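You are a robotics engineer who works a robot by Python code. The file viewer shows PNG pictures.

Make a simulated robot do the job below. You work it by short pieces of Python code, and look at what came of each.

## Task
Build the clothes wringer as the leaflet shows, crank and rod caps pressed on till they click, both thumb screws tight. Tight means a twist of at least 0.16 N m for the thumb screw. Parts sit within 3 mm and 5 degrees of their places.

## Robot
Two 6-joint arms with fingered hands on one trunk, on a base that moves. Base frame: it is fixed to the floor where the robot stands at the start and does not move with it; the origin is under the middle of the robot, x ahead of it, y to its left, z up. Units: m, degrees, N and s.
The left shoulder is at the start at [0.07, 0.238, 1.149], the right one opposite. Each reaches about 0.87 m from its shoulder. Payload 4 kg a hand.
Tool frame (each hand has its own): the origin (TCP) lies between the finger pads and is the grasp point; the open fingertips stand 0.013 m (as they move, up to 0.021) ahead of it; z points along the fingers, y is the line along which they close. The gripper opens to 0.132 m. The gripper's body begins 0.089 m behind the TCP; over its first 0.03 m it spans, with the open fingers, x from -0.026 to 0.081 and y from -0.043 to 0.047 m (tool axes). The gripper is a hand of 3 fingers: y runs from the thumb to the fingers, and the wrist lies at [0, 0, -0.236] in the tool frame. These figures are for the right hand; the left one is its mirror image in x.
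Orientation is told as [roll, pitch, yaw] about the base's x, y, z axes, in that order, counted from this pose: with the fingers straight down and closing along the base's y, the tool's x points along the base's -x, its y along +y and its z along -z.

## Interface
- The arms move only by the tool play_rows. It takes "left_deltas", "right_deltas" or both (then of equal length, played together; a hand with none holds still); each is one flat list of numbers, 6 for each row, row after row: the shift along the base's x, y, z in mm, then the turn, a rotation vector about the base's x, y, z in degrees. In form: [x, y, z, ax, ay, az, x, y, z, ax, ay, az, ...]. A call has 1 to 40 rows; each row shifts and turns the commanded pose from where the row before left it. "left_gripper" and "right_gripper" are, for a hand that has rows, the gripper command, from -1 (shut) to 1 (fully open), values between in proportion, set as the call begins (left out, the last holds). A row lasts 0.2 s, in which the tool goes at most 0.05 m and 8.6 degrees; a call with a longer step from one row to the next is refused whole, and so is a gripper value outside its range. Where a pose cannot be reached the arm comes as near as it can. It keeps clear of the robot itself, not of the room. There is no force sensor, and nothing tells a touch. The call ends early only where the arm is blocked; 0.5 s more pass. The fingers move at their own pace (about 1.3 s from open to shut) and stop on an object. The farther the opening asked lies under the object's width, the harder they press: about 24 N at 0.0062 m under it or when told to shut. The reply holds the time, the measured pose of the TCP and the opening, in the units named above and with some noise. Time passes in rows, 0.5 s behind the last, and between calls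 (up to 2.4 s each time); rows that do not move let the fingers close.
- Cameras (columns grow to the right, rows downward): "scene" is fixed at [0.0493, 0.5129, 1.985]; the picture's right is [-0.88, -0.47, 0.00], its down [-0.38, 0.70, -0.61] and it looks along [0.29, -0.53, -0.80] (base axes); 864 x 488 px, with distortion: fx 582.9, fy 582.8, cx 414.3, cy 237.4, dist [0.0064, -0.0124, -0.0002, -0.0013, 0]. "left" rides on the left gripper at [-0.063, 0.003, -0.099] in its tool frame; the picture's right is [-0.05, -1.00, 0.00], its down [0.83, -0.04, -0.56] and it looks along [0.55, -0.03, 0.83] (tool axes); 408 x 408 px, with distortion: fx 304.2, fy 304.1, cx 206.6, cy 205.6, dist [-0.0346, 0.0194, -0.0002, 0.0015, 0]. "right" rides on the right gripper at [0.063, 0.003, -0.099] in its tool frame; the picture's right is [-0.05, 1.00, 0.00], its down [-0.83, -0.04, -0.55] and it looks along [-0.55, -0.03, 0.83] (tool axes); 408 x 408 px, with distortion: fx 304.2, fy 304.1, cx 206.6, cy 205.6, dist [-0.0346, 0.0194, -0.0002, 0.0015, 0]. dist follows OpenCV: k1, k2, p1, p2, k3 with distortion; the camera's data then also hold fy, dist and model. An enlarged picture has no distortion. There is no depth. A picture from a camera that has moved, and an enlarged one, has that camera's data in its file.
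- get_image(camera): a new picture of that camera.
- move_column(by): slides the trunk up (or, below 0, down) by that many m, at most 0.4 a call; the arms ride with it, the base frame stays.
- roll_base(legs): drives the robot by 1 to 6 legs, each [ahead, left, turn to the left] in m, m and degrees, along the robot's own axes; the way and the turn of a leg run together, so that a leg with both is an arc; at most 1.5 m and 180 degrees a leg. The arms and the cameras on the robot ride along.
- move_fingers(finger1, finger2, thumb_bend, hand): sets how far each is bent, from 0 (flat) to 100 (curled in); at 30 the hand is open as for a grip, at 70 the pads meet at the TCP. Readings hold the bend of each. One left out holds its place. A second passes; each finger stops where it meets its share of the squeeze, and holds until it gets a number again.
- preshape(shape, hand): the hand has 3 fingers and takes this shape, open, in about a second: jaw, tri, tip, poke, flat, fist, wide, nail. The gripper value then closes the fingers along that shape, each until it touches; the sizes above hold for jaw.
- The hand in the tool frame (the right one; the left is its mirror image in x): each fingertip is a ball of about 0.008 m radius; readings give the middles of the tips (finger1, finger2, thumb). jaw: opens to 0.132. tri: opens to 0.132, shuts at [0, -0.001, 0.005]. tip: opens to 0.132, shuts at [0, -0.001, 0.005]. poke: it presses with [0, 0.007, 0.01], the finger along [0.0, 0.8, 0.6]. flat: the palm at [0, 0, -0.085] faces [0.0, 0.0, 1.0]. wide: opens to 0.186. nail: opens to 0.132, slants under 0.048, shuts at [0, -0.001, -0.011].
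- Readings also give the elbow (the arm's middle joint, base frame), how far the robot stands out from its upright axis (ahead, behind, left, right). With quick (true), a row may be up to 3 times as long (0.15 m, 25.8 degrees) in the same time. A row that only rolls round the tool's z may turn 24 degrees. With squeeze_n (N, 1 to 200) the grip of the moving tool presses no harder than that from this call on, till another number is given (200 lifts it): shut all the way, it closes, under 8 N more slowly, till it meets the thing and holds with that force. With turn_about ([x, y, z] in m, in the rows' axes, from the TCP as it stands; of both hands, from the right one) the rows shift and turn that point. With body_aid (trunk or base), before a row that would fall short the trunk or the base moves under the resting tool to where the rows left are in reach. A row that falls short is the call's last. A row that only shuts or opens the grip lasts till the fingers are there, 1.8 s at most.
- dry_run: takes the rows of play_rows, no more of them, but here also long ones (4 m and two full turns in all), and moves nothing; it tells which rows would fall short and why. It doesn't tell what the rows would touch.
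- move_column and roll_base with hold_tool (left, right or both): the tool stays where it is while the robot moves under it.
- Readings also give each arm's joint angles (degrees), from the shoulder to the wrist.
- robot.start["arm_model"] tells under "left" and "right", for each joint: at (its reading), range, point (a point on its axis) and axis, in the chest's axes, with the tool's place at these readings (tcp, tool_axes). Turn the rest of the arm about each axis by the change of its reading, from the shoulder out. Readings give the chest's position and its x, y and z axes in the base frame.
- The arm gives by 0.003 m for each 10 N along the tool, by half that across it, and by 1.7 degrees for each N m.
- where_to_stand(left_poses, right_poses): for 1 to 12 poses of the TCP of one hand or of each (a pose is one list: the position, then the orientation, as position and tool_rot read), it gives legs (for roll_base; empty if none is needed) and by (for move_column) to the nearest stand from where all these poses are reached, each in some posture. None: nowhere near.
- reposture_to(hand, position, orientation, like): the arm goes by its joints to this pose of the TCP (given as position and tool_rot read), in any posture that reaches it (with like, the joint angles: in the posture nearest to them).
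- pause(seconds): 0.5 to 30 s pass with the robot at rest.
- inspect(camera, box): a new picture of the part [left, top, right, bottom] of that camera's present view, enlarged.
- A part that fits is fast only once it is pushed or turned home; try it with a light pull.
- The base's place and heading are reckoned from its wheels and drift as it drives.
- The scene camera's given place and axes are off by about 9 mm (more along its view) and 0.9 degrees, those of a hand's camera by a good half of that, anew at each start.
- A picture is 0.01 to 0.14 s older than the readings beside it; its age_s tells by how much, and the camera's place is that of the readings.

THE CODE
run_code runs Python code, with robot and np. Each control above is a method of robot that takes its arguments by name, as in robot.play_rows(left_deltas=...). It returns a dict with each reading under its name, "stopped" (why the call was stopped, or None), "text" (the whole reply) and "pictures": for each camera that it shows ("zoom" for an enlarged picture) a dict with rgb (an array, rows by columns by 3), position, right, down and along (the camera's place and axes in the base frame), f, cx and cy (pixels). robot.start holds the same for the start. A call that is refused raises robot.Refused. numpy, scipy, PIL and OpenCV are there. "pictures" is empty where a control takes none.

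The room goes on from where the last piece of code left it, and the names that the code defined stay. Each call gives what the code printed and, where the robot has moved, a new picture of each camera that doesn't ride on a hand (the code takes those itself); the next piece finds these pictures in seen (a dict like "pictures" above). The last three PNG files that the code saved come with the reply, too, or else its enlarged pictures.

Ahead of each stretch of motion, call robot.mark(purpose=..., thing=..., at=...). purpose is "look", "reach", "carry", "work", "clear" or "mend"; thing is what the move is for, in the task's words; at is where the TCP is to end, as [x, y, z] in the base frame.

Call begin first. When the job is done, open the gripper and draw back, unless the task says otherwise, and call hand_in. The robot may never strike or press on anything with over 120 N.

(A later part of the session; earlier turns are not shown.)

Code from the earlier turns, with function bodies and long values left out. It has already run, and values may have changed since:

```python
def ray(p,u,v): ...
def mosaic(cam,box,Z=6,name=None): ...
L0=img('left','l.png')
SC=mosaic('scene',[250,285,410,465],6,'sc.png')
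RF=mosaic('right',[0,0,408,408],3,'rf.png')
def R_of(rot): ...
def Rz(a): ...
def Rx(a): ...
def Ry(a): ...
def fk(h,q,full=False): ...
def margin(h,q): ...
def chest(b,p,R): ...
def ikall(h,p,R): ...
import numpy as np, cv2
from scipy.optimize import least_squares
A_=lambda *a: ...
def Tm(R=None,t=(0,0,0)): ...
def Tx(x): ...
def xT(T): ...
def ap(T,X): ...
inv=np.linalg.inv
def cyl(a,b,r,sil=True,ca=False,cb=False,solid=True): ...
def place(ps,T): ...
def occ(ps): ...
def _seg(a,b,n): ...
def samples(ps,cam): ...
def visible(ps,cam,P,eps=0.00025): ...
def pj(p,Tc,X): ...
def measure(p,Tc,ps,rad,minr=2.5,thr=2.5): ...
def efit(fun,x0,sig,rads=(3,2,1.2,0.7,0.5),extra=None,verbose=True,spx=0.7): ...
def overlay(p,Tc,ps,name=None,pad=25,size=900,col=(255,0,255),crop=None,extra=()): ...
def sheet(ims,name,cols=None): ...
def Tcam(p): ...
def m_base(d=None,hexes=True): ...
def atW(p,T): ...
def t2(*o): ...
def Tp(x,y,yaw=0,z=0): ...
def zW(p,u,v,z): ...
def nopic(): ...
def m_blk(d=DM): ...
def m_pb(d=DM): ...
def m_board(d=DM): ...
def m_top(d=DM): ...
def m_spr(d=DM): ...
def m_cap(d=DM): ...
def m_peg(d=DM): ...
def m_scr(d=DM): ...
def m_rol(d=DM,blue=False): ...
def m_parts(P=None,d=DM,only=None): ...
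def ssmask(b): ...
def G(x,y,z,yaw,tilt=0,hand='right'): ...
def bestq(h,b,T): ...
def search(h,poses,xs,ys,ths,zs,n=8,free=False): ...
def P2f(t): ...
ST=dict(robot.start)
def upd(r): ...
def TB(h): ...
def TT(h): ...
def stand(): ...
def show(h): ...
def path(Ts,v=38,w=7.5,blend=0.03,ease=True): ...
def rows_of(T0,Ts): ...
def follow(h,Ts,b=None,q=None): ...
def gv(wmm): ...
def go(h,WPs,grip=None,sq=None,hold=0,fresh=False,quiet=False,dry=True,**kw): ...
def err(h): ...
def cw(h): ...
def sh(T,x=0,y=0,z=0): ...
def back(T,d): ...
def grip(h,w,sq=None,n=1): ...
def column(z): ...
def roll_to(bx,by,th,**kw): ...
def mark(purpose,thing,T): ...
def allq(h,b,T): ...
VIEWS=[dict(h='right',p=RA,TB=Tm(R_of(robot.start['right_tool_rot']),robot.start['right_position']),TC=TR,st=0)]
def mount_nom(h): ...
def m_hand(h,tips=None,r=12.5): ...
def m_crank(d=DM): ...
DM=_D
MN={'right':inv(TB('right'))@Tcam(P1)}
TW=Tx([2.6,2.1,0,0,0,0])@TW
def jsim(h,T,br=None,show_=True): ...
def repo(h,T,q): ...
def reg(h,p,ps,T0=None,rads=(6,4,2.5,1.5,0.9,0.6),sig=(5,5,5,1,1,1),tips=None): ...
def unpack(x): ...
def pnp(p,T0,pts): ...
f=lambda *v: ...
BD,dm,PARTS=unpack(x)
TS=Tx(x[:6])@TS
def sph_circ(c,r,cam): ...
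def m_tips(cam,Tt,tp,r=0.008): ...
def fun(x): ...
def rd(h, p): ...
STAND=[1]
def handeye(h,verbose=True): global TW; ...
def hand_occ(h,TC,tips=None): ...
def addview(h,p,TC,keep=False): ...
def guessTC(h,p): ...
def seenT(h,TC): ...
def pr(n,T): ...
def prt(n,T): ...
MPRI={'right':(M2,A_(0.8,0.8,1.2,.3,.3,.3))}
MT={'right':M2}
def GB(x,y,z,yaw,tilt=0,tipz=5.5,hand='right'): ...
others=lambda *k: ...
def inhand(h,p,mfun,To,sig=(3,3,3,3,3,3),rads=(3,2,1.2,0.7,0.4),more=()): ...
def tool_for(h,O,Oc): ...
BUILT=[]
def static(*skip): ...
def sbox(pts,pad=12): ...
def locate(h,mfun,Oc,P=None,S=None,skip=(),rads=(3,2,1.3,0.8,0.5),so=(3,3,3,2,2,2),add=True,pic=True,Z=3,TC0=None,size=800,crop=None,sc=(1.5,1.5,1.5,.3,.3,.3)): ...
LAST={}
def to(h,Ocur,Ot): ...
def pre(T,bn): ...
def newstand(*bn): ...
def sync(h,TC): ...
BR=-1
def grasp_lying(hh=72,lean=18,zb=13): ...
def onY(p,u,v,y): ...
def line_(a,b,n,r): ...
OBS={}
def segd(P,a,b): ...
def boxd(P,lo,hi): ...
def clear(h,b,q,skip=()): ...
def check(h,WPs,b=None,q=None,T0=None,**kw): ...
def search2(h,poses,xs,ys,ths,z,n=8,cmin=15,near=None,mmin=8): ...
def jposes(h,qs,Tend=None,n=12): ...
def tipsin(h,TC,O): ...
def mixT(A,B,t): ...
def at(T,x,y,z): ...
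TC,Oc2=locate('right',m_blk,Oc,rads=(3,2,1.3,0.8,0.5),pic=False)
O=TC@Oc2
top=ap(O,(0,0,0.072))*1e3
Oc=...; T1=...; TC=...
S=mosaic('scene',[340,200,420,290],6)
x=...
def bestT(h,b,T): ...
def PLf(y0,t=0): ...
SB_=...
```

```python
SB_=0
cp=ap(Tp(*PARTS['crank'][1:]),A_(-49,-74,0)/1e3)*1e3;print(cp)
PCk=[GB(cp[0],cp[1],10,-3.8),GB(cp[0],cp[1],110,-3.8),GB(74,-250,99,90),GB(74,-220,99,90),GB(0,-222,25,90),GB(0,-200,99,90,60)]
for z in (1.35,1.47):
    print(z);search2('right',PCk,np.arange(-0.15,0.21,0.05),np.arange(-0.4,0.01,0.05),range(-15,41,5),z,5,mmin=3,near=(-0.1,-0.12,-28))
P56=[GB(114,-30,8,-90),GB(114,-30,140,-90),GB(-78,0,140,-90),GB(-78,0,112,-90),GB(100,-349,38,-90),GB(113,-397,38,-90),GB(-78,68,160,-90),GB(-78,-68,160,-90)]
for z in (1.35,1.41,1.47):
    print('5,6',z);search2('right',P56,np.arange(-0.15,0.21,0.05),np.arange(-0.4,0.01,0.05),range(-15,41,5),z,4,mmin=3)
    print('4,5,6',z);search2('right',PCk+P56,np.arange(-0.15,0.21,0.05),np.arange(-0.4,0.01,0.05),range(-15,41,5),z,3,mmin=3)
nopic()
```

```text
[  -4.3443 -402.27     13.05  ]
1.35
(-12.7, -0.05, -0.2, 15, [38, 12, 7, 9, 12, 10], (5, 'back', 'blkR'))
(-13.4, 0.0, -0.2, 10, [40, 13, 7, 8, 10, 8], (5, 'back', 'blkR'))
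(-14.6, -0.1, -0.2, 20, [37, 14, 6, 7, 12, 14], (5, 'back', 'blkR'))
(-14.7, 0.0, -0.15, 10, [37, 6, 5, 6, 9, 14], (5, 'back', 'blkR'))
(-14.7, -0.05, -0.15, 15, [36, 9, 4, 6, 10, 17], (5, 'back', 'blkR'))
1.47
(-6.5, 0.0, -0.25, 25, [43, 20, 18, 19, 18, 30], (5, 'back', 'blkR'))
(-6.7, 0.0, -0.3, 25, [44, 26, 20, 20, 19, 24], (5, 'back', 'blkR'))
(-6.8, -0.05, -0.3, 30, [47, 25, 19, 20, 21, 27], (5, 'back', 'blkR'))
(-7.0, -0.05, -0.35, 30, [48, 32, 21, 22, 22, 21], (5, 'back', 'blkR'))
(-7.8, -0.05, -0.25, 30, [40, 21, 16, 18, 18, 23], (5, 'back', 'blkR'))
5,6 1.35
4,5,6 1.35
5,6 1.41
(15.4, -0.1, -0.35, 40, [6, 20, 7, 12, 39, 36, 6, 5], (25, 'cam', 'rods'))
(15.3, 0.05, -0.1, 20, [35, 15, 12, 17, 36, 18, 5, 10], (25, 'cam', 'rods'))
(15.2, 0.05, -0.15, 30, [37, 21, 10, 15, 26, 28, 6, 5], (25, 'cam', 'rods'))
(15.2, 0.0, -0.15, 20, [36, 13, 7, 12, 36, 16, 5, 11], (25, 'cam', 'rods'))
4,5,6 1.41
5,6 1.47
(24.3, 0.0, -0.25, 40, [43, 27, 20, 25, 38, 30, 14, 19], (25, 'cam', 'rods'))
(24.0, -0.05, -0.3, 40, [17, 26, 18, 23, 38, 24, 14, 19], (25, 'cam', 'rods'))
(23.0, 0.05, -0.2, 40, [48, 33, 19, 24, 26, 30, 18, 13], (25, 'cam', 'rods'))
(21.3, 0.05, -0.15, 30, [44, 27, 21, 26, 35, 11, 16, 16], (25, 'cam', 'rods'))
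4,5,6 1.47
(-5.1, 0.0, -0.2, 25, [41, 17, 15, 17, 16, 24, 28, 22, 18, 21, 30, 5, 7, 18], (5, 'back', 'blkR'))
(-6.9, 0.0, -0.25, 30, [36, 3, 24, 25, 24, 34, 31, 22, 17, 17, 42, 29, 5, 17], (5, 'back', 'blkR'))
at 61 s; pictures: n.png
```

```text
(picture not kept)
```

```python
column(1.47);show('right')
S4=(0.0,-0.25,27)
hovC=GB(cp[0],cp[1],115,-3.8);print(bestq('right',S4+(1.47,),hovC))
Tw=pre(hovC,S4);prt('wait',Tw)
qw=bestT('right',stand(),Tw)[1];print(qw)
q0=np.array(ST['right_joint angles'])
WP=jposes('right',[q0+[8,8,0,5,-8,0,0],qw],Tw)
check('right',WP,blend=0)
nopic()
```

```text
t 62.9 right W pos [  6.7 144.4 253.4] rot [ -0.2  71.1 -90. ] grip 103.8 bend [39.0, 39.0, 39.0] q [-13, 6, 0, 101, 77, -84, 0] trunk 1.469
(11, [-55, 75, 0, 90, 75, -35, -54])
wait [-113.58 -401.39  120.5 ] [  0.    0.  -30.2]
[-56.0642  76.3764   0.      90.2889  75.9252 -34.1011 -54.2215]
clearance [48, 53, 60, 69, 81, 92, 87, 27, -6, 12, 81, 150, 208] tcp z [255, 259, 264, 270, 255, 176, 118, 105, 120]
rows 19 min margin 10 at row 18 [-56, 76, 0, 90, 76, -34, -54] max step 5 end q [-56, 76, 0, 90, 76, -34, -54] clearance ((-6, 'back', 'rods'), 7)
at 63 s; pictures: scene, n.png
```

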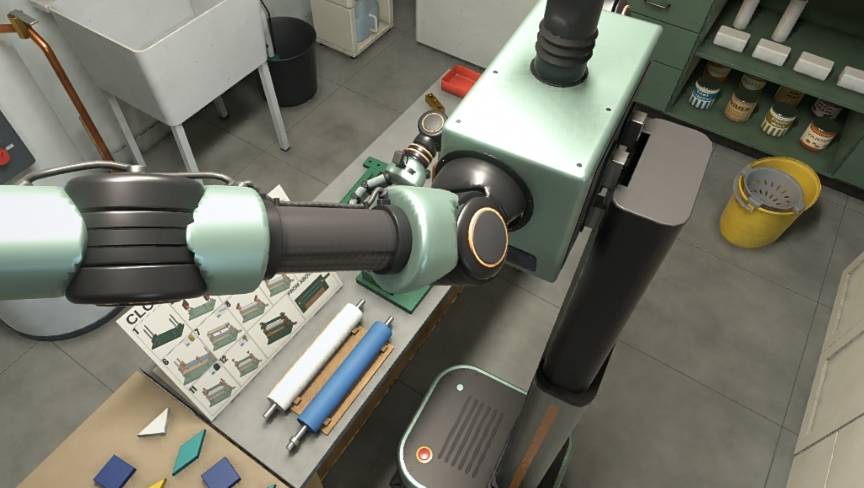

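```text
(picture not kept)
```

```python
c=cw('right')
for Tw in (G(-100,-300,290,-30),G(-60,-330,280,-30),G(-113,-400,250,-30),G(-60,-300,300,-60,20)):
    print(bestq('right',stand(),Tw))
    for mid in (at(mixT(c,Tw,0.4),-20,-30,300),at(mixT(c,Tw,0.3),20,-50,310)):
        check('right',[sh(c,y=-30,z=20),mid,Tw])
nopic()
```

```text
(-99, None)
rows 15 min margin -99 at row 9 [-35, 85, 0, 123, 100, -56, -14] max step 24 end q [-35, 85, 0, 123, 100, -56, -14] clearance ((47, 'wrist', 'rods'), 0)
rows 15 min margin -99 at row 8 [-19, 65, 0, 113, 99, -77, -13] max step 10 end q [-19, 65, 0, 113, 99, -77, -13] clearance ((47, 'wrist', 'rods'), 0)
(-99, None)
rows 15 min margin -99 at row 9 [-31, 80, 0, 120, 98, -63, -16] max step 18 end q [-31, 80, 0, 120, 98, -63, -16] clearance ((47, 'wrist', 'rods'), 0)
rows 15 min margin -99 at row 9 [-24, 74, 0, 112, 101, -72, -20] max step 12 end q [-24, 74, 0, 112, 101, -72, -20] clearance ((47, 'wrist', 'rods'), 0)
(-99, None)
rows 17 min margin -99 at row 8 [-25, 66, 0, 119, 94, -73, -11] max step 13 end q [-25, 66, 0, 119, 94, -73, -11] clearance ((47, 'wrist', 'rods'), 0)
rows 17 min margin -99 at row 9 [-27, 76, 0, 110, 107, -68, -22] max step 14 end q [-27, 76, 0, 110, 107, -68, -22] clearance ((47, 'wrist', 'rods'), 0)
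(-99, None)
rows 15 min margin -99 at row 8 [-26, 67, 0, 131, 77, -68, 20] max step 14 end q [-26, 67, 0, 131, 77, -68, 20] clearance ((47, 'wrist', 'rods'), 0)
rows 16 min margin -99 at row 8 [-24, 72, 0, 121, 92, -64, 11] max step 13 end q [-24, 72, 0, 121, 92, -64, 11] clearance ((47, 'wrist', 'rods'), 0)
at 63 s; pictures: n.png
```

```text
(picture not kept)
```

```python
Tw=sh(c,y=-60,z=55)
check('right',[Tw]);go('right',[Tw])
LS=(-0.1,-0.12,-28)
gR=GB(-81.9,386,27,-90,0,hand='left')
mark('reach','blue roller',gR)
newstand(*LS);show('right');show('left')
for z in (330,300,250,200,130): print(z,allq('left',stand(),at(gR,-82,386,z)))
q=jsim('left',at(gR,-82,386,250),-1)
nopic()
```

```text
rows 4 min margin 31 at row 0 [-13, 8, 0, 102, 79, -84, 1] max step 6 end q [-15, 21, 0, 110, 91, -80, 7] clearance ((49, 'wrist', 'rods'), 0)
t 64.1 right W pos [  6.2  83.3 308.6] rot [ -0.2  70.9 -90.1] grip 103.8 bend [39.0, 39.0, 39.0] q [-15, 22, 0, 110, 91, -80, 7] trunk 1.470
   meas-cmd [-0.51 -1.06  0.2  -0.2   0.   -0.1 ]
base [-0.0968, -0.1199, -28.4]
t 66.5 right W pos [-294.5 -129.7  307.3] rot [   0.8   71.3 -117.8] grip 103.8 bend [39.0, 39.0, 39.0] q [-16, 22, 0, 110, 91, -79, 7] trunk 1.470
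t 66.5 left W pos [117.3 521.  664.8] rot [  0.   -0.1 -23.4] grip 132.2 bend [30.0, 30.0, 30.0] q [-37, 135, 0, 37, 145, -95, 55] trunk 1.470
330 []
300 []
250 [(15, [-51, 112, 111, 84, -36, 58]), (15, [-51, 112, 111, -96, 36, -122]), (33, [-22, 68, 111, 62, -78, 43]), (33, [-22, 68, 111, -118, 78, -137])]
200 [(-1, [-67, 126, 105, 88, -18, 64]), (-1, [-67, 126, 105, -92, 18, -116]), (33, [-17, 54, 105, 51, -82, 35]), (27, [-17, 54, 105, -129, 82, -145])]
130 [(36, [-13, 41, 93, 40, -79, 25]), (17, [-13, 41, 93, -140, 79, -155])]
goal q [-51. 112.   0. 111.  84. -36.  58.] margin 15
  tcp [115. 521. 667.] wrist [115. 522. 903.] elbow [-188.  443.  853.]
  tcp [107. 544. 576.] wrist [126. 511. 809.] elbow [-186.  458.  834.]
  tcp [ 89. 554. 492.] wrist [116. 495. 719.] elbow [-185.  472.  815.]
  tcp [ 64. 545. 413.] wrist [ 87. 473. 637.] elbow [-187.  486.  797.]
  tcp [ 28. 514. 343.] wrist [ 41. 446. 569.] elbow [-191.  499.  779.]
  tcp [-19. 461. 286.] wrist [-17. 417. 518.] elbow [-197.  512.  761.]
  tcp [-82. 386. 250.] wrist [-82. 386. 486.] elbow [-204.  525.  743.]
at 66 s; pictures: scene, n.png
```

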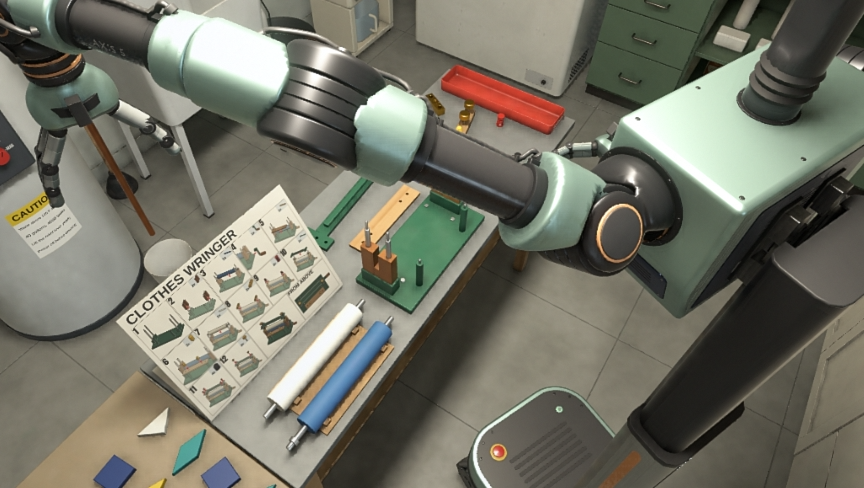

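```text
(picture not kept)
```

```python
hov=at(gR,-81.9,386,150)
q=bestT('left',stand(),hov)[1];q0=np.array(ST['left_joint angles']);print(q)
b=stand();Tb=inv(TW)@Tm(Rz(b[2]),(b[0],b[1],b[3]));A=TT('left')[:3,3]*1e3;B=hov[:3,3]*1e3
for a in np.linspace(0,1,9):
    qq=q0+a*(q-q0);p=ap(Tb,fk('left',qq)[0])*1e3;print(np.round(p),round(float(segd(p[None],A,B)[0])),clear('left',b,qq)[0])
nopic()
```

```text
[-14.5267  44.0286   0.      96.7301  43.0622 -80.4537  28.0323]
[115. 521. 667.] 3 (452, 'cam', 'leaflet')
[ 66. 595. 584.] 96 (355, 'cam', 'leaflet')
[ 14. 638. 499.] 164 (267, 'cam', 'leaflet')
[-34. 654. 414.] 204 (209, 'cam', 'leaflet')
[-72. 642. 333.] 215 (196, 'cam', 'leaflet')
[-96. 606. 261.] 197 (205, 'cam', 'leaflet')
[-105.  548.  202.] 153 (212, 'cam', 'leaflet')
[-100.  472.  163.] 85 (207, 'hand', 'leaflet')
[-82. 386. 150.] 0 (143, 'cam', 'rods')
at 66 s; pictures: n.png
```

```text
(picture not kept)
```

```python
repo('left',hov,q)
PL1=mosaic('left',[0,0,408,408],3)
MN['left']=inv(Tm(R_of(robot.start['left_tool_rot']),robot.start['left_position']))@Tcam(L0)
A=inv(TB('left'))@Tcam(PL1);print(xT(MN['left']),xT(A),xT(mount_nom('left')))
MN['left']=MN['left']@Tx(xT(inv(MN['left'])@A)*0.5);MN['left'][:3,3]=(-0.063,0.0032,-0.0986)
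MT['left']=MN['left'].copy()
TC=guessTC('left',PL1)
overlay(PL1,TC,static()+hand_occ('left',TC),'o.png',size=1224,crop=[0,0,1224,1224]);
```

```text
t 71.1 left W pos [-81.2 386.  150. ] rot [ -0.1  -0.1 -90. ] grip 132.2 bend [30.0, 30.0, 30.0] q [-16, 45, 0, 98, 44, -80, 29] trunk 1.469
   meas-cmd [ 0.7  -0.01  0.04 -0.1   0.1  -0.02]
[-64.6846   4.5258 -98.9    -25.9112  27.2658 -90.2512] [ -60.4968    3.2851 -100.1005  -25.8467   27.301   -90.0704] [-63.       3.     -99.     -25.7112  27.1619 -89.9247]
at 71 s; pictures: scene, o.png
```

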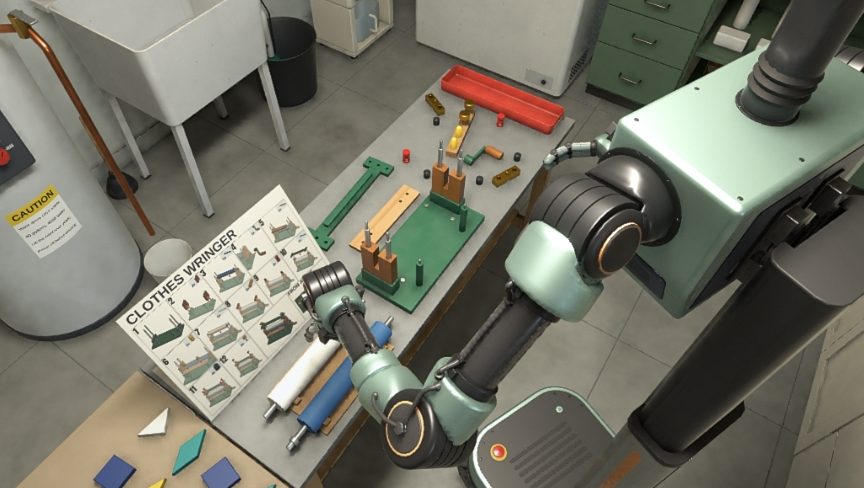

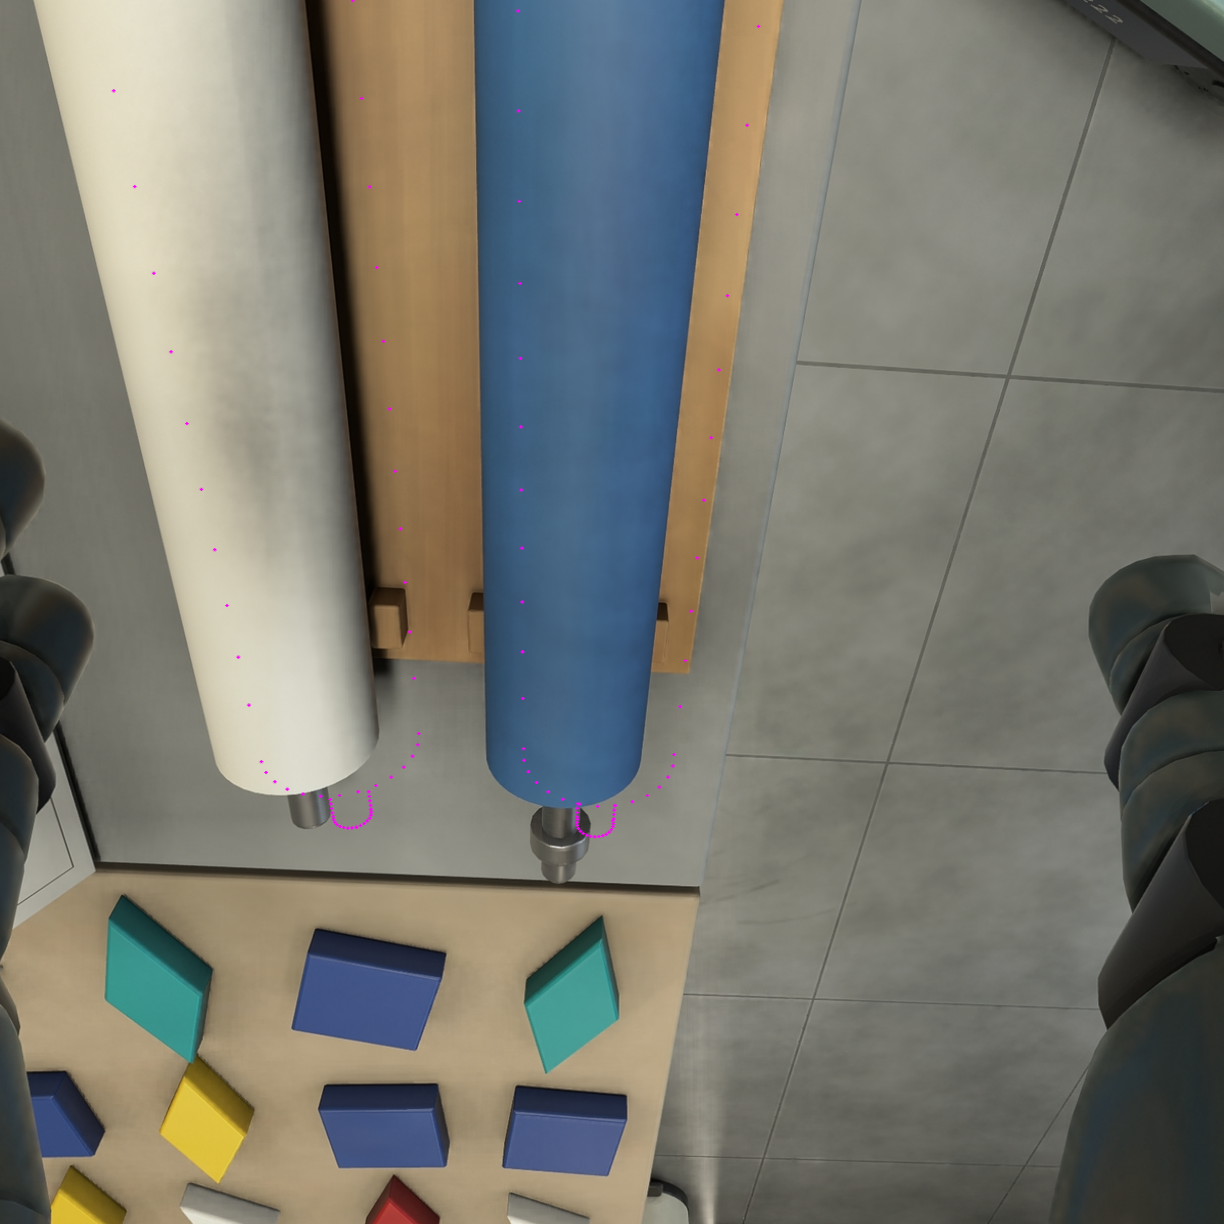

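```python
PR=mosaic('right',[0,0,408,408],3)
TCr=guessTC('right',PR)
DM.update(c0=166,c1=174,cR=10,cE=188)
def m_blue(d=DM): return [cyl((0,-d['RL']/2,0),(0,d['RL']/2,0),d['RR'],ca=True,cb=True),cyl((0,d['RL']/2,0),(0,d['c0'],0),d['Ra']),cyl((0,-d['Re'],0),(0,-d['RL']/2,0),d['Ra'],ca=True),cyl((0,d['c0'],0),(0,d['c1'],0),d['cR'],ca=True,cb=True),cyl((0,d['c1'],0),(0,d['cE']-1,0),d['Ra']-0.3,cb=True)]
PARTS['blue'][0]=m_blue
sheet([overlay(PR,TCr,static()+hand_occ('right',TCr),size=900,crop=[0,0,1224,1224]),overlay(SC,TS,m_parts(only=['blue']),size=600,crop=[180,780,420,1020])],'o.png')
```

```text
at 71 s; pictures: o.png
```

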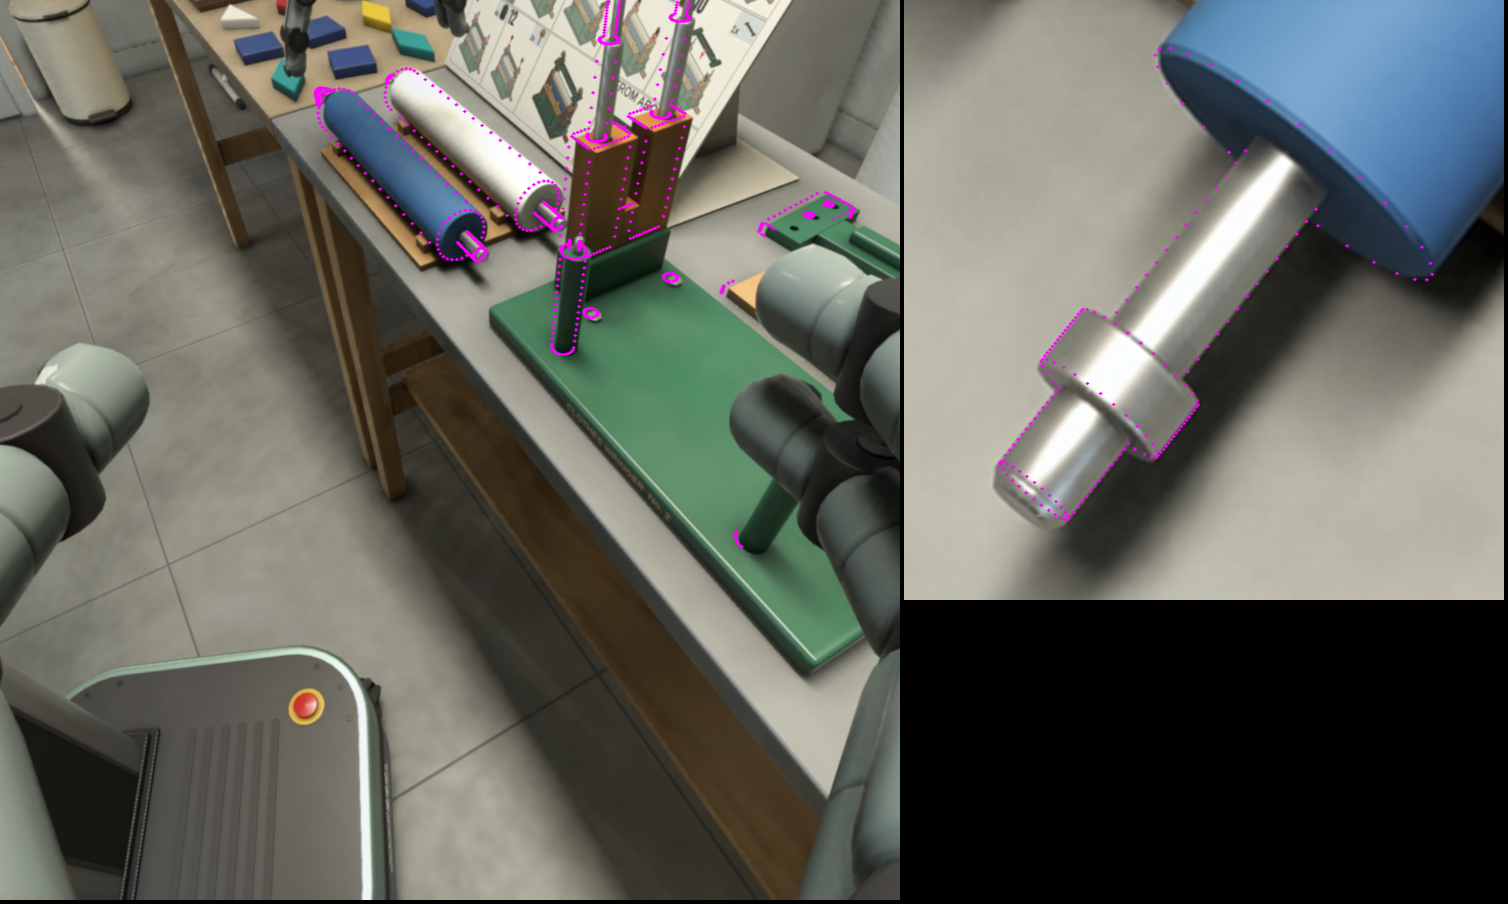

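```python
DM.update(cE=190,c0=166.3,c1=174.5)
TCr=reg('right',PR,static(),TCr,rads=(8,6,4,2.5,1.5,1,0.7),sig=(6,6,3,.4,.4,.6));addview('right',PR,TCr)
T0=guessTC('left',PL1)
pb,pw=PARTS['blue'],PARTS['white']
T0=pnp(PL1,T0,[((pb[1],pb[2]+189,31.5),(557,871)),((pb[1],pb[2]+170,31.5),(560,836)),((pw[1],pw[2]+166,31.5),(310,812)),((pb[1],pb[2]+134.5,31.5),(563,760)),((pw[1],pw[2]+134.5,31.5),(297,748))])
TCl=reg('left',PL1,m_parts(only=['blue','white']),T0,rads=(5,3,2,1,0.6),sig=(5,5,5,.6,.6,.6))
Ml=inv(inv(TW)@rd('left',PL1))@TCl;print('mount by readings',xT(Ml@inv(MN['left'])),Ml[:3,3])
# fingertip features of the right picture, mirrored
tipsR=np.array(robot.start['right_fingertips']);Mr_=MT['right']
def feat3(u,v,tip):
    d=Mr_[:3,:3]@A_((u-RF['cx'])/RF['f'],(v-RF['cy'])/RF['f'],1);d/=np.linalg.norm(d);X=Mr_[:3,3]+d*np.linalg.norm(tip-Mr_[:3,3]);return X*[-1,1,1]
FE=[(feat3(30,474,tipsR[2]),1,554),(feat3(103,545,tipsR[2]),0,1088),(feat3(1170,505,tipsR[1]),1,576),(feat3(1097,570,tipsR[1]),0,94),(feat3(1144,395,tipsR[0]),0,44),(feat3(1144,395,tipsR[0]),1,480)]
s=least_squares(lambda x:np.r_[[(pj(PL1,Tm(Ml[:3,:3],Ml[:3,3]+x/1e3),X)[0][k]-m)/5 for X,k,m in FE],x/3],np.zeros(3));print(s.x,s.fun)
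overlay(PL1,TCl,static()+hand_occ('left',TCl),'o.png',size=600,crop=[0,0,1224,1224]);
```

```text
fit n,med px: [(798, 0.51)]
reg [ 0.45 -2.05  0.74 -0.03 -0.3  -0.32] sd [0.38 0.5  0.41 0.04 0.04 0.03]
mount [-0.68 -0.08  1.2  -0.05 -0.03 -0.43] TW [ 472.48 -277.33  780.18    0.      0.     -5.22] res last [[0.25, 0.07, 0.17, 0.06, 0.1, -0.0], [-0.01, -0.02, -0.25, 0.07, 0.11, 0.18], [0.47, 0.0, -0.14, 0.01, -0.01, 0.04]]
pnp [  5.32 -22.24   9.29  -3.51   0.14  -0.85] res [ 0.3  0.1 -0.9 -0.8  0.4  2.4  0.1  0.5  0.1 -2.2]
fit n,med px: [(143, 0.6)]
reg [-0.14  2.21 -1.68  0.1  -0.03 -0.1 ] sd [1.23 2.34 1.16 0.42 0.28 0.24]
mount by readings [-7.1297 -5.0715 13.455  -0.2441  3.4337 -0.8512] [-0.0759 -0.0013 -0.0812]
[ 6.9887 -0.3275 -7.9027] [ 2.9081 -0.0231 -0.4638  0.3964 -0.3462 -1.6478  2.3296 -0.1092 -2.6342]
at 71 s; pictures: o.png
```

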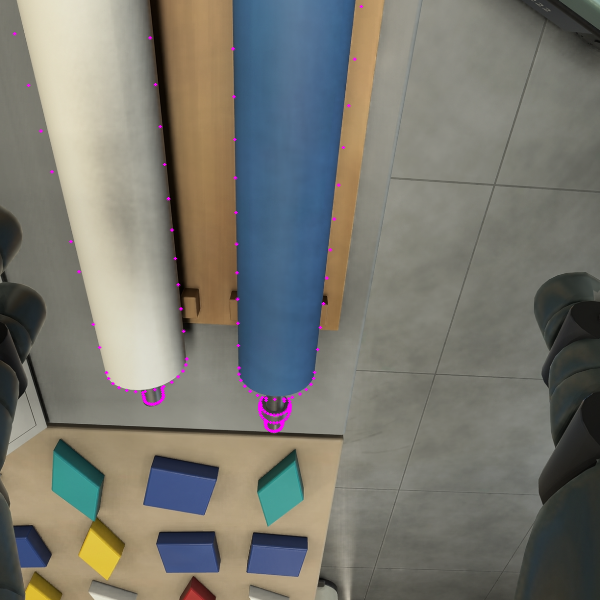

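```python
T0=guessTC('left',PL1)
pts=[((pb[1],pb[2]+189,31.5),(557,871)),((pb[1],pb[2]+170,31.5),(560,836)),((pw[1],pw[2]+166,31.5),(310,812))]
X=np.array([a for a,b in pts])/1e3;U=np.array([b for a,b in pts],float)
def sil(T,u,v,part,side):
    o,d=ray(atW(PL1,T),u,v);c=A_(part[1],0,31.5)/1e3;n=np.cross(d,[0,1,0]);n/=np.linalg.norm(n);return abs((c-o)@n)*1e3-24
def res(x):
    T=T0@Tx(x);return np.r_[(pj(PL1,T,X)[0]-U).ravel()/4,[sil(T,u,v,p,0)/0.2 for u,v,p in ((474,0,pb),(724,0,pb),(35,0,pw),(304,0,pw),(485,700,pb),(646,700,pb),(199,700,pw),(375,700,pw))],x[:3]/6,x[3:]/0.5]
s=least_squares(res,np.zeros(6));print(s.x,np.round(s.fun,1))
TCl=reg('left',PL1,m_parts(only=['blue','white']),T0@Tx(s.x),rads=(1.5,1,0.6),sig=(3,3,3,.4,.4,.4))
Ml=inv(inv(TW)@rd('left',PL1))@TCl;print('mount by readings',xT(Ml@inv(MN['left'])),Ml[:3,3])
s=least_squares(lambda x:np.r_[[(pj(PL1,Tm(Ml[:3,:3],Ml[:3,3]+x/1e3),X)[0][k]-m)/5 for X,k,m in FE],x/3],np.zeros(3));print(s.x,s.fun)
overlay(PL1,TCl,static()+hand_occ('left',TCl),'o.png',size=600,crop=[0,0,1224,1224]);
```

```text
[ 3.1847 -2.7736  4.2089 -0.0054  0.741  -0.1367] [ 0.1  0.2 -0.2 -0.8 -0.   0.6 -0.7  0.2 -0.7 -1.5 -1.3 -0.8  0.3 -0.4  0.5 -0.5  0.7 -0.   1.5 -0.3]
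fit n,med px: [(188, 0.27)]
reg [ 0.29 -0.34  0.6  -0.22 -0.11 -0.03] sd [0.73 0.86 0.51 0.15 0.16 0.11]
mount by readings [ 0.2015 -4.7804  5.4687  0.4462  0.2048 -0.4884] [-0.0631 -0.0003 -0.0929]
[-0.0005 -0.4349 -0.3271] [ 0.7097 -0.0917  0.6534  0.0259  0.0902 -1.2709 -0.0002 -0.145  -0.109 ]
at 71 s; pictures: o.png
```

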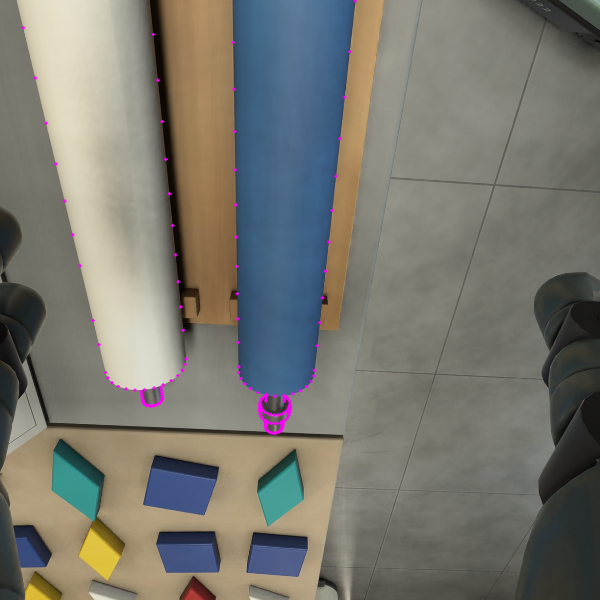

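```python
Ml[:3,3]+=A_(0,-0.3,-0.3)/1e3
MPRI['left']=(Ml.copy(),A_(1,1,1,.3,.3,.3));MT['left']=Ml.copy()
def handeye(h=None,verbose=True):
    global TW
    V=VIEWS;sts=sorted({v['st'] for v in V});HS=['right','left']
    def tw(x,s): i=13+3*sts.index(s);return Tm(Rz(x[i+2]),(x[i]/1e3,x[i+1]/1e3,x[12]/1e3))
    sg=A_(.7,.7,.7,.13,.13,.13)
    def res(x):
        M={k:inv(Tx(x[6*i:6*i+6])@MPRI[k][0]) for i,k in enumerate(HS)};r=list(x[:6]/MPRI['right'][1])+list(x[6:12]/MPRI['left'][1]);W={s:tw(x,s) for s in sts}
        for v in V: r+=list(xT(inv(v['TR'])@W[v['st']]@v['TC']@M[v['h']])/sg*v.get('w',1))
        return np.array(r)
    x0=np.r_[np.zeros(12),781,[474,-274,-5.0]*len(sts)]
    if 'x' in HE: x0[:min(len(HE['x']),len(x0))]=HE['x'][:len(x0)]
    s=least_squares(res,x0,loss='soft_l1',f_scale=1.5,max_nfev=8);HE['x']=s.x
    for i,k in enumerate(HS): MT[k]=Tx(s.x[6*i:6*i+6])@MPRI[k][0]
    if STAND[0] in sts: TW=tw(s.x,STAND[0])
    if verbose: print('TW',np.round(xT(TW)[[0,1,2,5]],2),'res',np.round(s.fun[-6:]*sg,2).tolist())
HE={}
addview('left',PL1,TCl);print(HE['x'][:12])
prt('seen',seenT('left',TCl))
def objclear(Ts,Ot,a,b,r,skip=()):
    out=[]
    for i,T in enumerate(Ts):
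        O=inv(TW)@T@Ot;A=ap(O,A_(*a)/1e3)*1e3;B=ap(O,A_(*b)/1e3)*1e3
        out.append(min((round(float((segd(o[:,:3],A,B)-o[:,3]-r).min())),k) for k,o in OBS.items() if k not in skip))
    return out
gR=GB(pb[1],pb[2]+2,27,-90,0,hand='left');Ot=inv(gR)@Tp(*pb[1:])
def GL(x,y,z,yaw): return G(x,y,z,yaw,0,'left')
WP=[sh(gR,z=50),GL(-85,380,140,-100),GL(-90,320,215,-150),GL(-75,220,280,-195),GL(-35,90,288,-240),GL(0,-2,275,-270),GL(0,-2,255,-270)]
q=bestT('left',stand(),gR)[1]
check('left',WP,T0=gR,q=q)
Ts=path([TW@gR]+[TW@T for T in WP]);print(objclear(Ts,Ot,(0,-120,0),(0,120,0),24));print(objclear(Ts,Ot,(0,-167,0),(0,190,0),10));print([round(a[0]) for a in follow('left',Ts,q=q)])
nopic()
```

```text
TW [ 473.21 -276.11  780.37   -5.07] res [0.36, -0.06, 0.11, -0.0, -0.0, -0.02]
[-0.5665  0.4467  1.0258 -0.0389 -0.031  -0.4428  0.6964 -0.0496  0.0028 -0.0002 -0.0002 -0.1303]
seen [-83.97 389.93 150.57] [ -0.13  -0.1  -89.75]
rows 27 min margin -5 at row 17 [12, 8, 0, 109, 9, -120, -93] max step 10 end q [33, -14, 0, 70, -12, -104, -152] clearance ((118, 'cam', 'rods'), 26)
[(86, 'blkL'), (87, 'blkL'), (91, 'blkL'), (97, 'blkL'), (106, 'blkL'), (118, 'blkL'), (131, 'blkL'), (137, 'leaflet'), (132, 'leaflet'), (129, 'leaflet'), (126, 'leaflet'), (118, 'rods'), (98, 'rods'), (77, 'rods'), (52, 'rods'), (31, 'rods'), (18, 'rods'), (19, 'rods'), (21, 'rods'), (27, 'rods'), (32, 'rods'), (34, 'rods'), (30, 'rods'), (22, 'rods'), (15, 'rods'), (21, 'rods'), (16, 'rods')]
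[(59, 'blkL'), (63, 'blkL'), (74, 'blkL'), (91, 'blkL'), (110, 'blkL'), (129, 'blkL'), (118, 'leaflet'), (106, 'leaflet'), (96, 'leaflet'), (88, 'leaflet'), (82, 'leaflet'), (77, 'leaflet'), (76, 'leaflet'), (77, 'leaflet'), (66, 'rods'), (45, 'rods'), (32, 'rods'), (33, 'rods'), (35, 'rods'), (41, 'rods'), (46, 'rods'), (48, 'rods'), (44, 'rods'), (35, 'rods'), (29, 'rods'), (27, 'rods'), (19, 'rods')]
[44, 39, 35, 33, 31, 29, 26, 24, 22, 19, 15, 11, 7, 3, 0, -3, -5, -5, -5, -5, -4, -3, -1, 2, 5, 8, 9]
at 71 s; pictures: n.png
```

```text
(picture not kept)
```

```python
def mg(h,T,b=None):
    T=TW@T;s=[q for q in ikall(h,*chest(b or stand(),T[:3,3],T[:3,:3])) if q[5]<0 and q[1]<90]
    return max([round(margin(h,q)[:5].min()) for q in s],default=-99)
for z in (180,220,258,280):
    print('z',z)
    for x in (60,0,-50,-100): print('  x',x,[mg('left',GL(x,y,z,90)) for y in (400,350,300,250,200,150,100,50,0)])
nopic()
```

```text
z 180
  x 60 [27, 24, 22, 21, 21, 22, 24, 19, 15]
  x 0 [28, 23, 19, 17, 16, 16, 18, 16, 11]
  x -50 [32, 25, 19, 15, 13, 13, 14, 12, 7]
  x -100 [39, 28, 20, 14, 11, 11, 13, 6, 1]
z 220
  x 60 [22, 19, 16, 15, 14, 15, 17, 19, 15]
  x 0 [24, 18, 14, 11, 9, 9, 11, 13, 10]
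  x -50 [31, 21, 14, 9, 6, 6, 7, 10, 5]
  x -100 [34, 27, 15, 8, 4, 4, 6, 5, -1]
z 258
  x 60 [17, 14, 11, 9, 8, 9, 11, 14, 14]
  x 0 [22, 14, 9, 5, 3, 3, 4, 7, 9]
  x -50 [32, 19, 9, 3, 0, -1, 1, 4, 4]
  x -100 [-99, 27, 12, 2, -2, -3, -1, 3, -3]
z 280
  x 60 [15, 11, 7, 5, 5, 5, 7, 10, 14]
  x 0 [20, 12, 6, 2, -1, -1, 1, 4, 7]
  x -50 [34, 18, 7, 0, -4, -4, -3, 0, 3]
  x -100 [-99, 25, 10, -1, -6, -7, -4, -1, -4]
at 71 s; pictures: n.png
```

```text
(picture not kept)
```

```python
def leanW(T,ax,ay): return Tm(Rx(ax)@Ry(ay)@T[:3,:3],T[:3,3])
for l in (0,-12):
    WP=[sh(gR,z=50),GL(-85,385,130,-100),GL(-85,375,200,-165),GL(-50,350,262,-225),leanW(GL(25,270,280,-260),0,l),leanW(GL(35,120,282,-270),0,l),GL(0,-2,278,-270),GL(0,-2,256,-270)]
    check('left',WP,T0=gR,q=q)
    Ts=path([TW@gR]+[TW@T for T in WP]);print([a for a,b in objclear(Ts,Ot,(0,-115,0),(0,115,0),24)]);print([a for a,b in objclear(Ts,Ot,(0,-167,0),(0,190,0),10)]);print([round(a[0]) for a in follow('left',Ts,q=q)])
nopic()
```

```text
rows 33 min margin 2 at row 26 [26, 12, 0, 88, 12, -113, -153] max step 10 end q [33, -14, 0, 70, -12, -104, -152] clearance ((119, 'cam', 'rods'), 32)
[91, 93, 99, 109, 121, 134, 134, 127, 121, 117, 114, 112, 110, 108, 108, 110, 114, 119, 108, 93, 72, 51, 34, 23, 18, 17, 17, 18, 18, 17, 18, 25, 20]
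[59, 64, 79, 98, 119, 121, 105, 92, 80, 72, 65, 60, 55, 54, 55, 59, 65, 75, 86, 77, 57, 42, 34, 32, 32, 31, 31, 32, 32, 31, 32, 31, 20]
[44, 39, 36, 35, 34, 34, 33, 33, 32, 32, 31, 31, 30, 28, 27, 25, 24, 22, 21, 18, 14, 10, 7, 5, 3, 2, 2, 2, 3, 4, 6, 8, 9]
rows 33 min margin 8 at row 30 [30, -11, 0, 81, -11, -107, -156] max step 9 end q [33, -14, 0, 70, -12, -104, -152] clearance ((119, 'cam', 'rods'), 32)
[91, 93, 100, 109, 121, 135, 133, 126, 121, 117, 114, 112, 110, 108, 108, 110, 114, 120, 106, 91, 71, 51, 36, 26, 22, 19, 18, 18, 18, 17, 18, 25, 20]
[59, 64, 80, 98, 119, 121, 105, 91, 80, 71, 64, 60, 55, 55, 55, 59, 66, 76, 88, 75, 56, 44, 38, 37, 36, 33, 32, 32, 32, 31, 32, 31, 20]
[44, 39, 36, 35, 34, 34, 33, 32, 32, 32, 31, 31, 29, 28, 27, 25, 24, 22, 20, 18, 16, 14, 13, 13, 12, 10, 9, 10, 10, 9, 8, 9, 9]
at 71 s; pictures: n.png
```

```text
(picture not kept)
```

```python
sync('left',TCl)
go('left',[sh(gR,z=50),gR],grip=64,v=17)
P=mosaic('left',[0,0,408,408],3)
TC=reg('left',P,static(),guessTC('left',P),rads=(3,2,1.2,0.7),sig=(1.5,1.5,1.5,.2,.2,.2))
print(tipsin('left',TC,Tp(*pb[1:])))
overlay(P,TC,static()+hand_occ('left',TC),'o.png',size=600,crop=[0,0,1224,1224]);
```

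```text
t 73.2 left W pos [-82.7 385.1  31.7] rot [  0.    0.1 -90.2] grip 64.6 bend [51.0, 51.0, 50.0] q [-6, 29, 0, 73, 31, -69, 14] trunk 1.469
   meas-cmd [-0.83 -2.92 -0.77  0.1  -0.   -0.23]
fit n,med px: [(32, 0.18)]
reg [ 1.16  1.26 -0.   -0.02 -0.02 -0.03] sd [0.3  0.67 0.45 0.13 0.14 0.11]
[[ 38.  -10.4  -3.8]
 [ 37.9  12.7  -3.9]
 [-43.2   1.8  -2.7]]
at 73 s; pictures: scene, o.png
```

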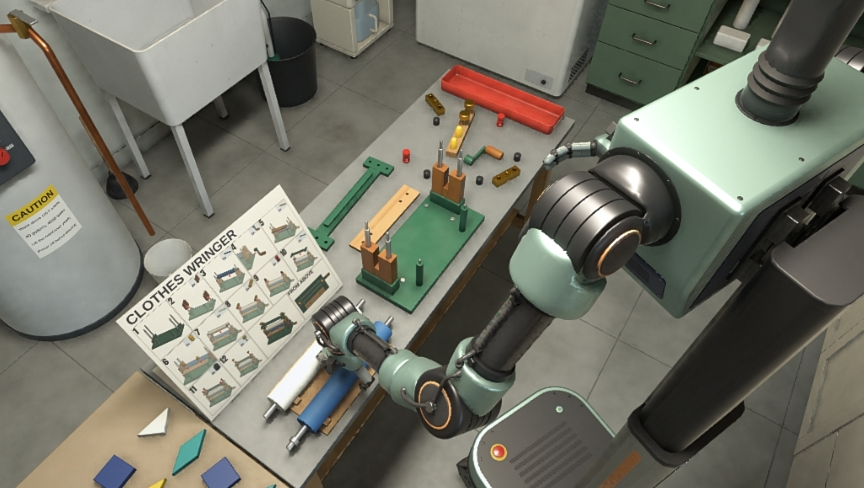

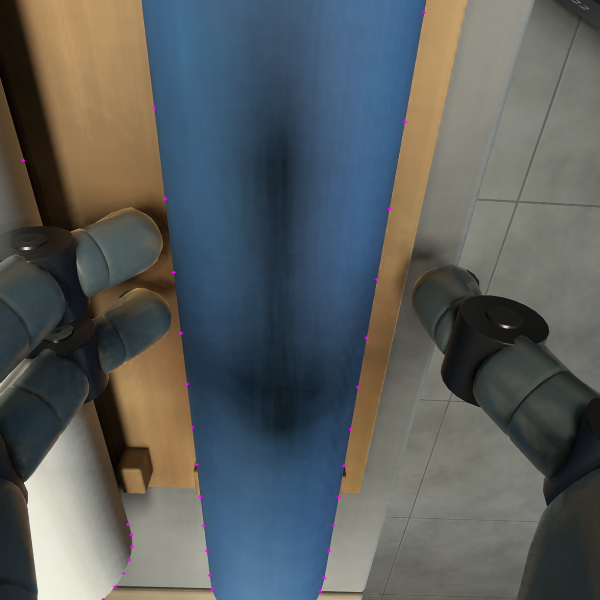

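```python
go('left',sh(cw('left'),x=3,z=-1.5),grip=0,sq=26,hold=3,dry=False)
print(ST['left_fingertips'])
mark('carry','blue roller',GL(0,0,104,90))
go('left',sh(cw('left'),z=45),v=20)
PB=Tp(*PARTS['blue'][1:]);del PARTS['blue']
def multi(mfun,O,cams,skip=(),rads=(4,3,2,1.2,0.7),so=(4,4,4,2,0,2),pic=True,size=650,sc=(1,1,1,.15,.15,.15)):
    """a thing's pose from the scene camera and any hand cameras; cams: names"""
    st=static(*skip);X=samples(place(mfun(),O),TS[:3,3])[0];V=[]
    for c in cams:
        if c=='scene': V.append([mosaic('scene',sbox(X,18),6),TS,c])
        else: p=mosaic(c,[0,0,408,408],3);V.append([p,guessTC(c,p),c])
    ho=sum([place(m_hand(h),TT(h)) for h in ('left','right')],[])+sum([arm_occ(h) for h in ('left','right')],[])
    def fun(x):
        ob=place(mfun(),O@Tx(x[:6]))
        return [(p,T,occ(st)+ob+ho) if c=='scene' else (p,T@Tx(x[6+6*i:12+6*i]),st+ob+[o for o in ho if o.get('arm')!=c]) for i,(p,T,c) in enumerate(V)]
    x,sd=efit(fun,np.zeros(6+6*len(V)),list(so)+sum([[0]*6 if c=='scene' else list(sc) for c in cams],[]),rads=rads)
    print('obj',np.round(x[:6],2),'sd',np.round(sd[:6],2),'cams',np.round(x[6:],1));O2=O@Tx(x[:6]);pr('OBJECT',O2)
    F=fun(x);LAST.update(F=F)
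    if pic: sheet([overlay(p,T,ps,size=size,crop=[0,0,p['rgb'].shape[1],p['rgb'].shape[0]]) for p,T,ps in F],'o.png')
    else: nopic()
    return O2
def arm_occ(h):
    b=stand();pts=ap(inv(TW)@Tm(Rz(b[2]),(b[0],b[1],b[3])),fk(h,np.array(ST[h+'_joint angles']),True)[2])*1e3;t=TT(h)
    d=(pts[2]-pts[4]);d/=np.linalg.norm(d)
    return [dict(c,arm=h) for c in (cyl(pts[1],pts[2],60,sil=False),cyl(pts[2]+d*50,pts[4]-d*45,52,sil=False),cyl(pts[4],ap(t,(0,0,-0.09))*1e3,50,sil=False))]
O=multi(m_blue,sh(PB,z=45),['scene','right','left'])
```

```text
t 74.4 left W pos [-80.7 386.2  30.4] rot [  0.    0.1 -90.2] grip 42.6 bend [56.0, 57.0, 58.0] q [-6, 29, 0, 72, 31, -69, 14] trunk 1.469
   meas-cmd [-1.82 -1.84 -0.57  0.1  -0.   -0.23]
[[-0.0125, 0.0298, 0.0049], [0.0118, 0.0295, 0.0054], [0.001, -0.0299, 0.0037]]
t 75.8 left W pos [-79.  387.9  75.1] rot [  0.    0.1 -90.2] grip 41.0 bend [57.0, 57.0, 58.0] q [-10, 34, 0, 83, 35, -74, 19] trunk 1.469
   meas-cmd [-0.06 -0.18 -0.87  0.1  -0.   -0.23]
fit n,med px: [(206, 0.32), (740, 0.5), (20, 0.26)]
obj [ 1.31  1.22  0.11 -0.08  0.   -0.03] sd [0.16 0.13 0.33 0.1  0.   0.05] cams [ 0.   0.   0.   0.   0.   0.  -0.3 -0.5  0.   0.  -0.2 -0.1  1.4  0.1  0.   0.   0.   0. ]
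OBJECT [-80.61 387.25  76.57] [-0.08 -0.   -0.03]
at 76 s; pictures: scene, o.png
```

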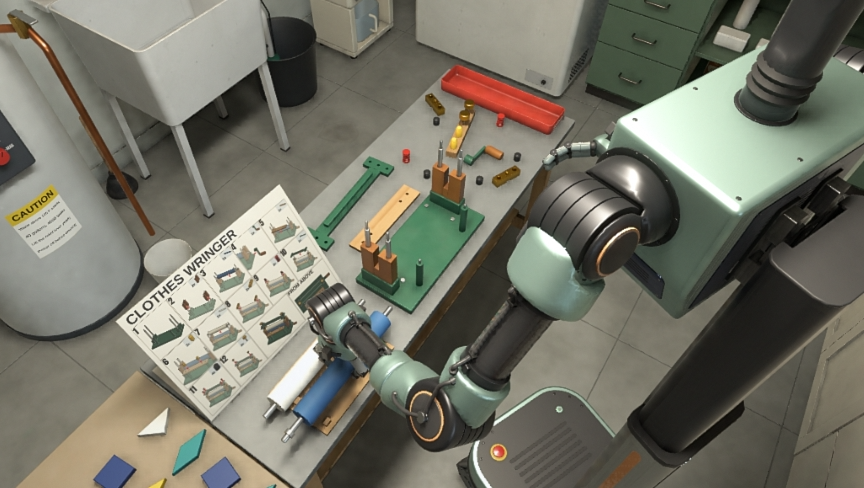

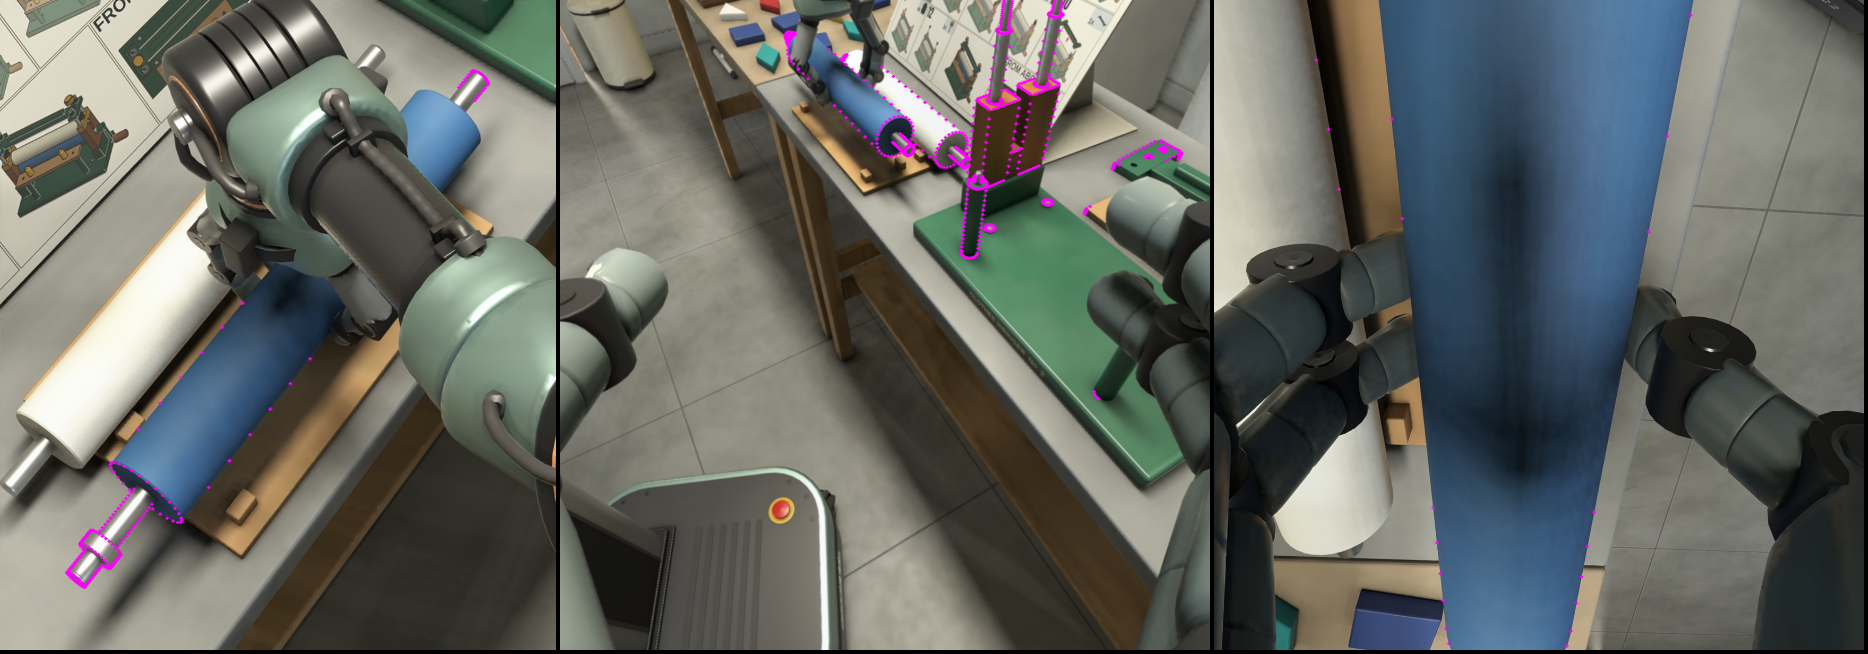

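```python
Ot=inv(cw('left'))@O
Tf=Tp(0,0,180,188)@inv(Ot);prt('final',Tf)
WP=[GL(-85,385,130,-100),GL(-85,375,200,-165),GL(-50,350,262,-225),leanW(GL(25,270,280,-260),0,-12),leanW(GL(35,120,282,-270),0,-12),sh(Tf,z=92),sh(Tf,z=55),Tf]
check('left',WP);Ts=path([TB('left')]+[TW@T for T in WP]);print([a for a,b in objclear(Ts,Ot,(0,-112,0),(0,112,0),24)])
go('left',WP,v=36,w=7.5)
O=multi(m_blue,cw('left')@Ot,['scene','right','left'],rads=(6,4,3,2,1.2,0.7))
```

```text
final [ -1.69  -0.78 187.43] [ 0.    0.08 90.03]
rows 34 min margin 8 at row 29 [29, -10, 0, 83, -12, -107, -156] max step 9 end q [32, -13, 0, 60, -11, -93, -151] clearance ((66, 'cam', 'rods'), 33)
[98, 106, 115, 127, 140, 135, 128, 123, 119, 116, 115, 112, 110, 110, 112, 116, 121, 109, 94, 74, 55, 40, 30, 24, 21, 20, 20, 20, 19, 20, 26, 18, 17, 17]
t 83.8 left W pos [ -1.7  -1.3 186.3] rot [ 0.2  0.3 90. ] grip 41.0 bend [57.0, 57.0, 58.0] q [31, -12, 0, 62, -10, -93, -151] trunk 1.469
   meas-cmd [-0.01 -0.56 -1.1  -0.22  0.2  -0.07]
fit n,med px: [(87, 0.33), (525, 0.58), (378, 0.61)]
obj [ 2.76 -1.28  0.36  0.53  0.    0.15] sd [0.14 0.29 0.27 0.13 0.   0.05] cams [ 0.   0.   0.   0.   0.   0.  -0.4 -0.3 -0.1  0.  -0.2 -0.1 -1.9 -0.2 -1.2  0.  -0.2 -0.1]
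OBJECT [ -2.76   1.28 188.36] [   0.53   -0.   -179.85]
at 84 s; pictures: scene, o.png
```

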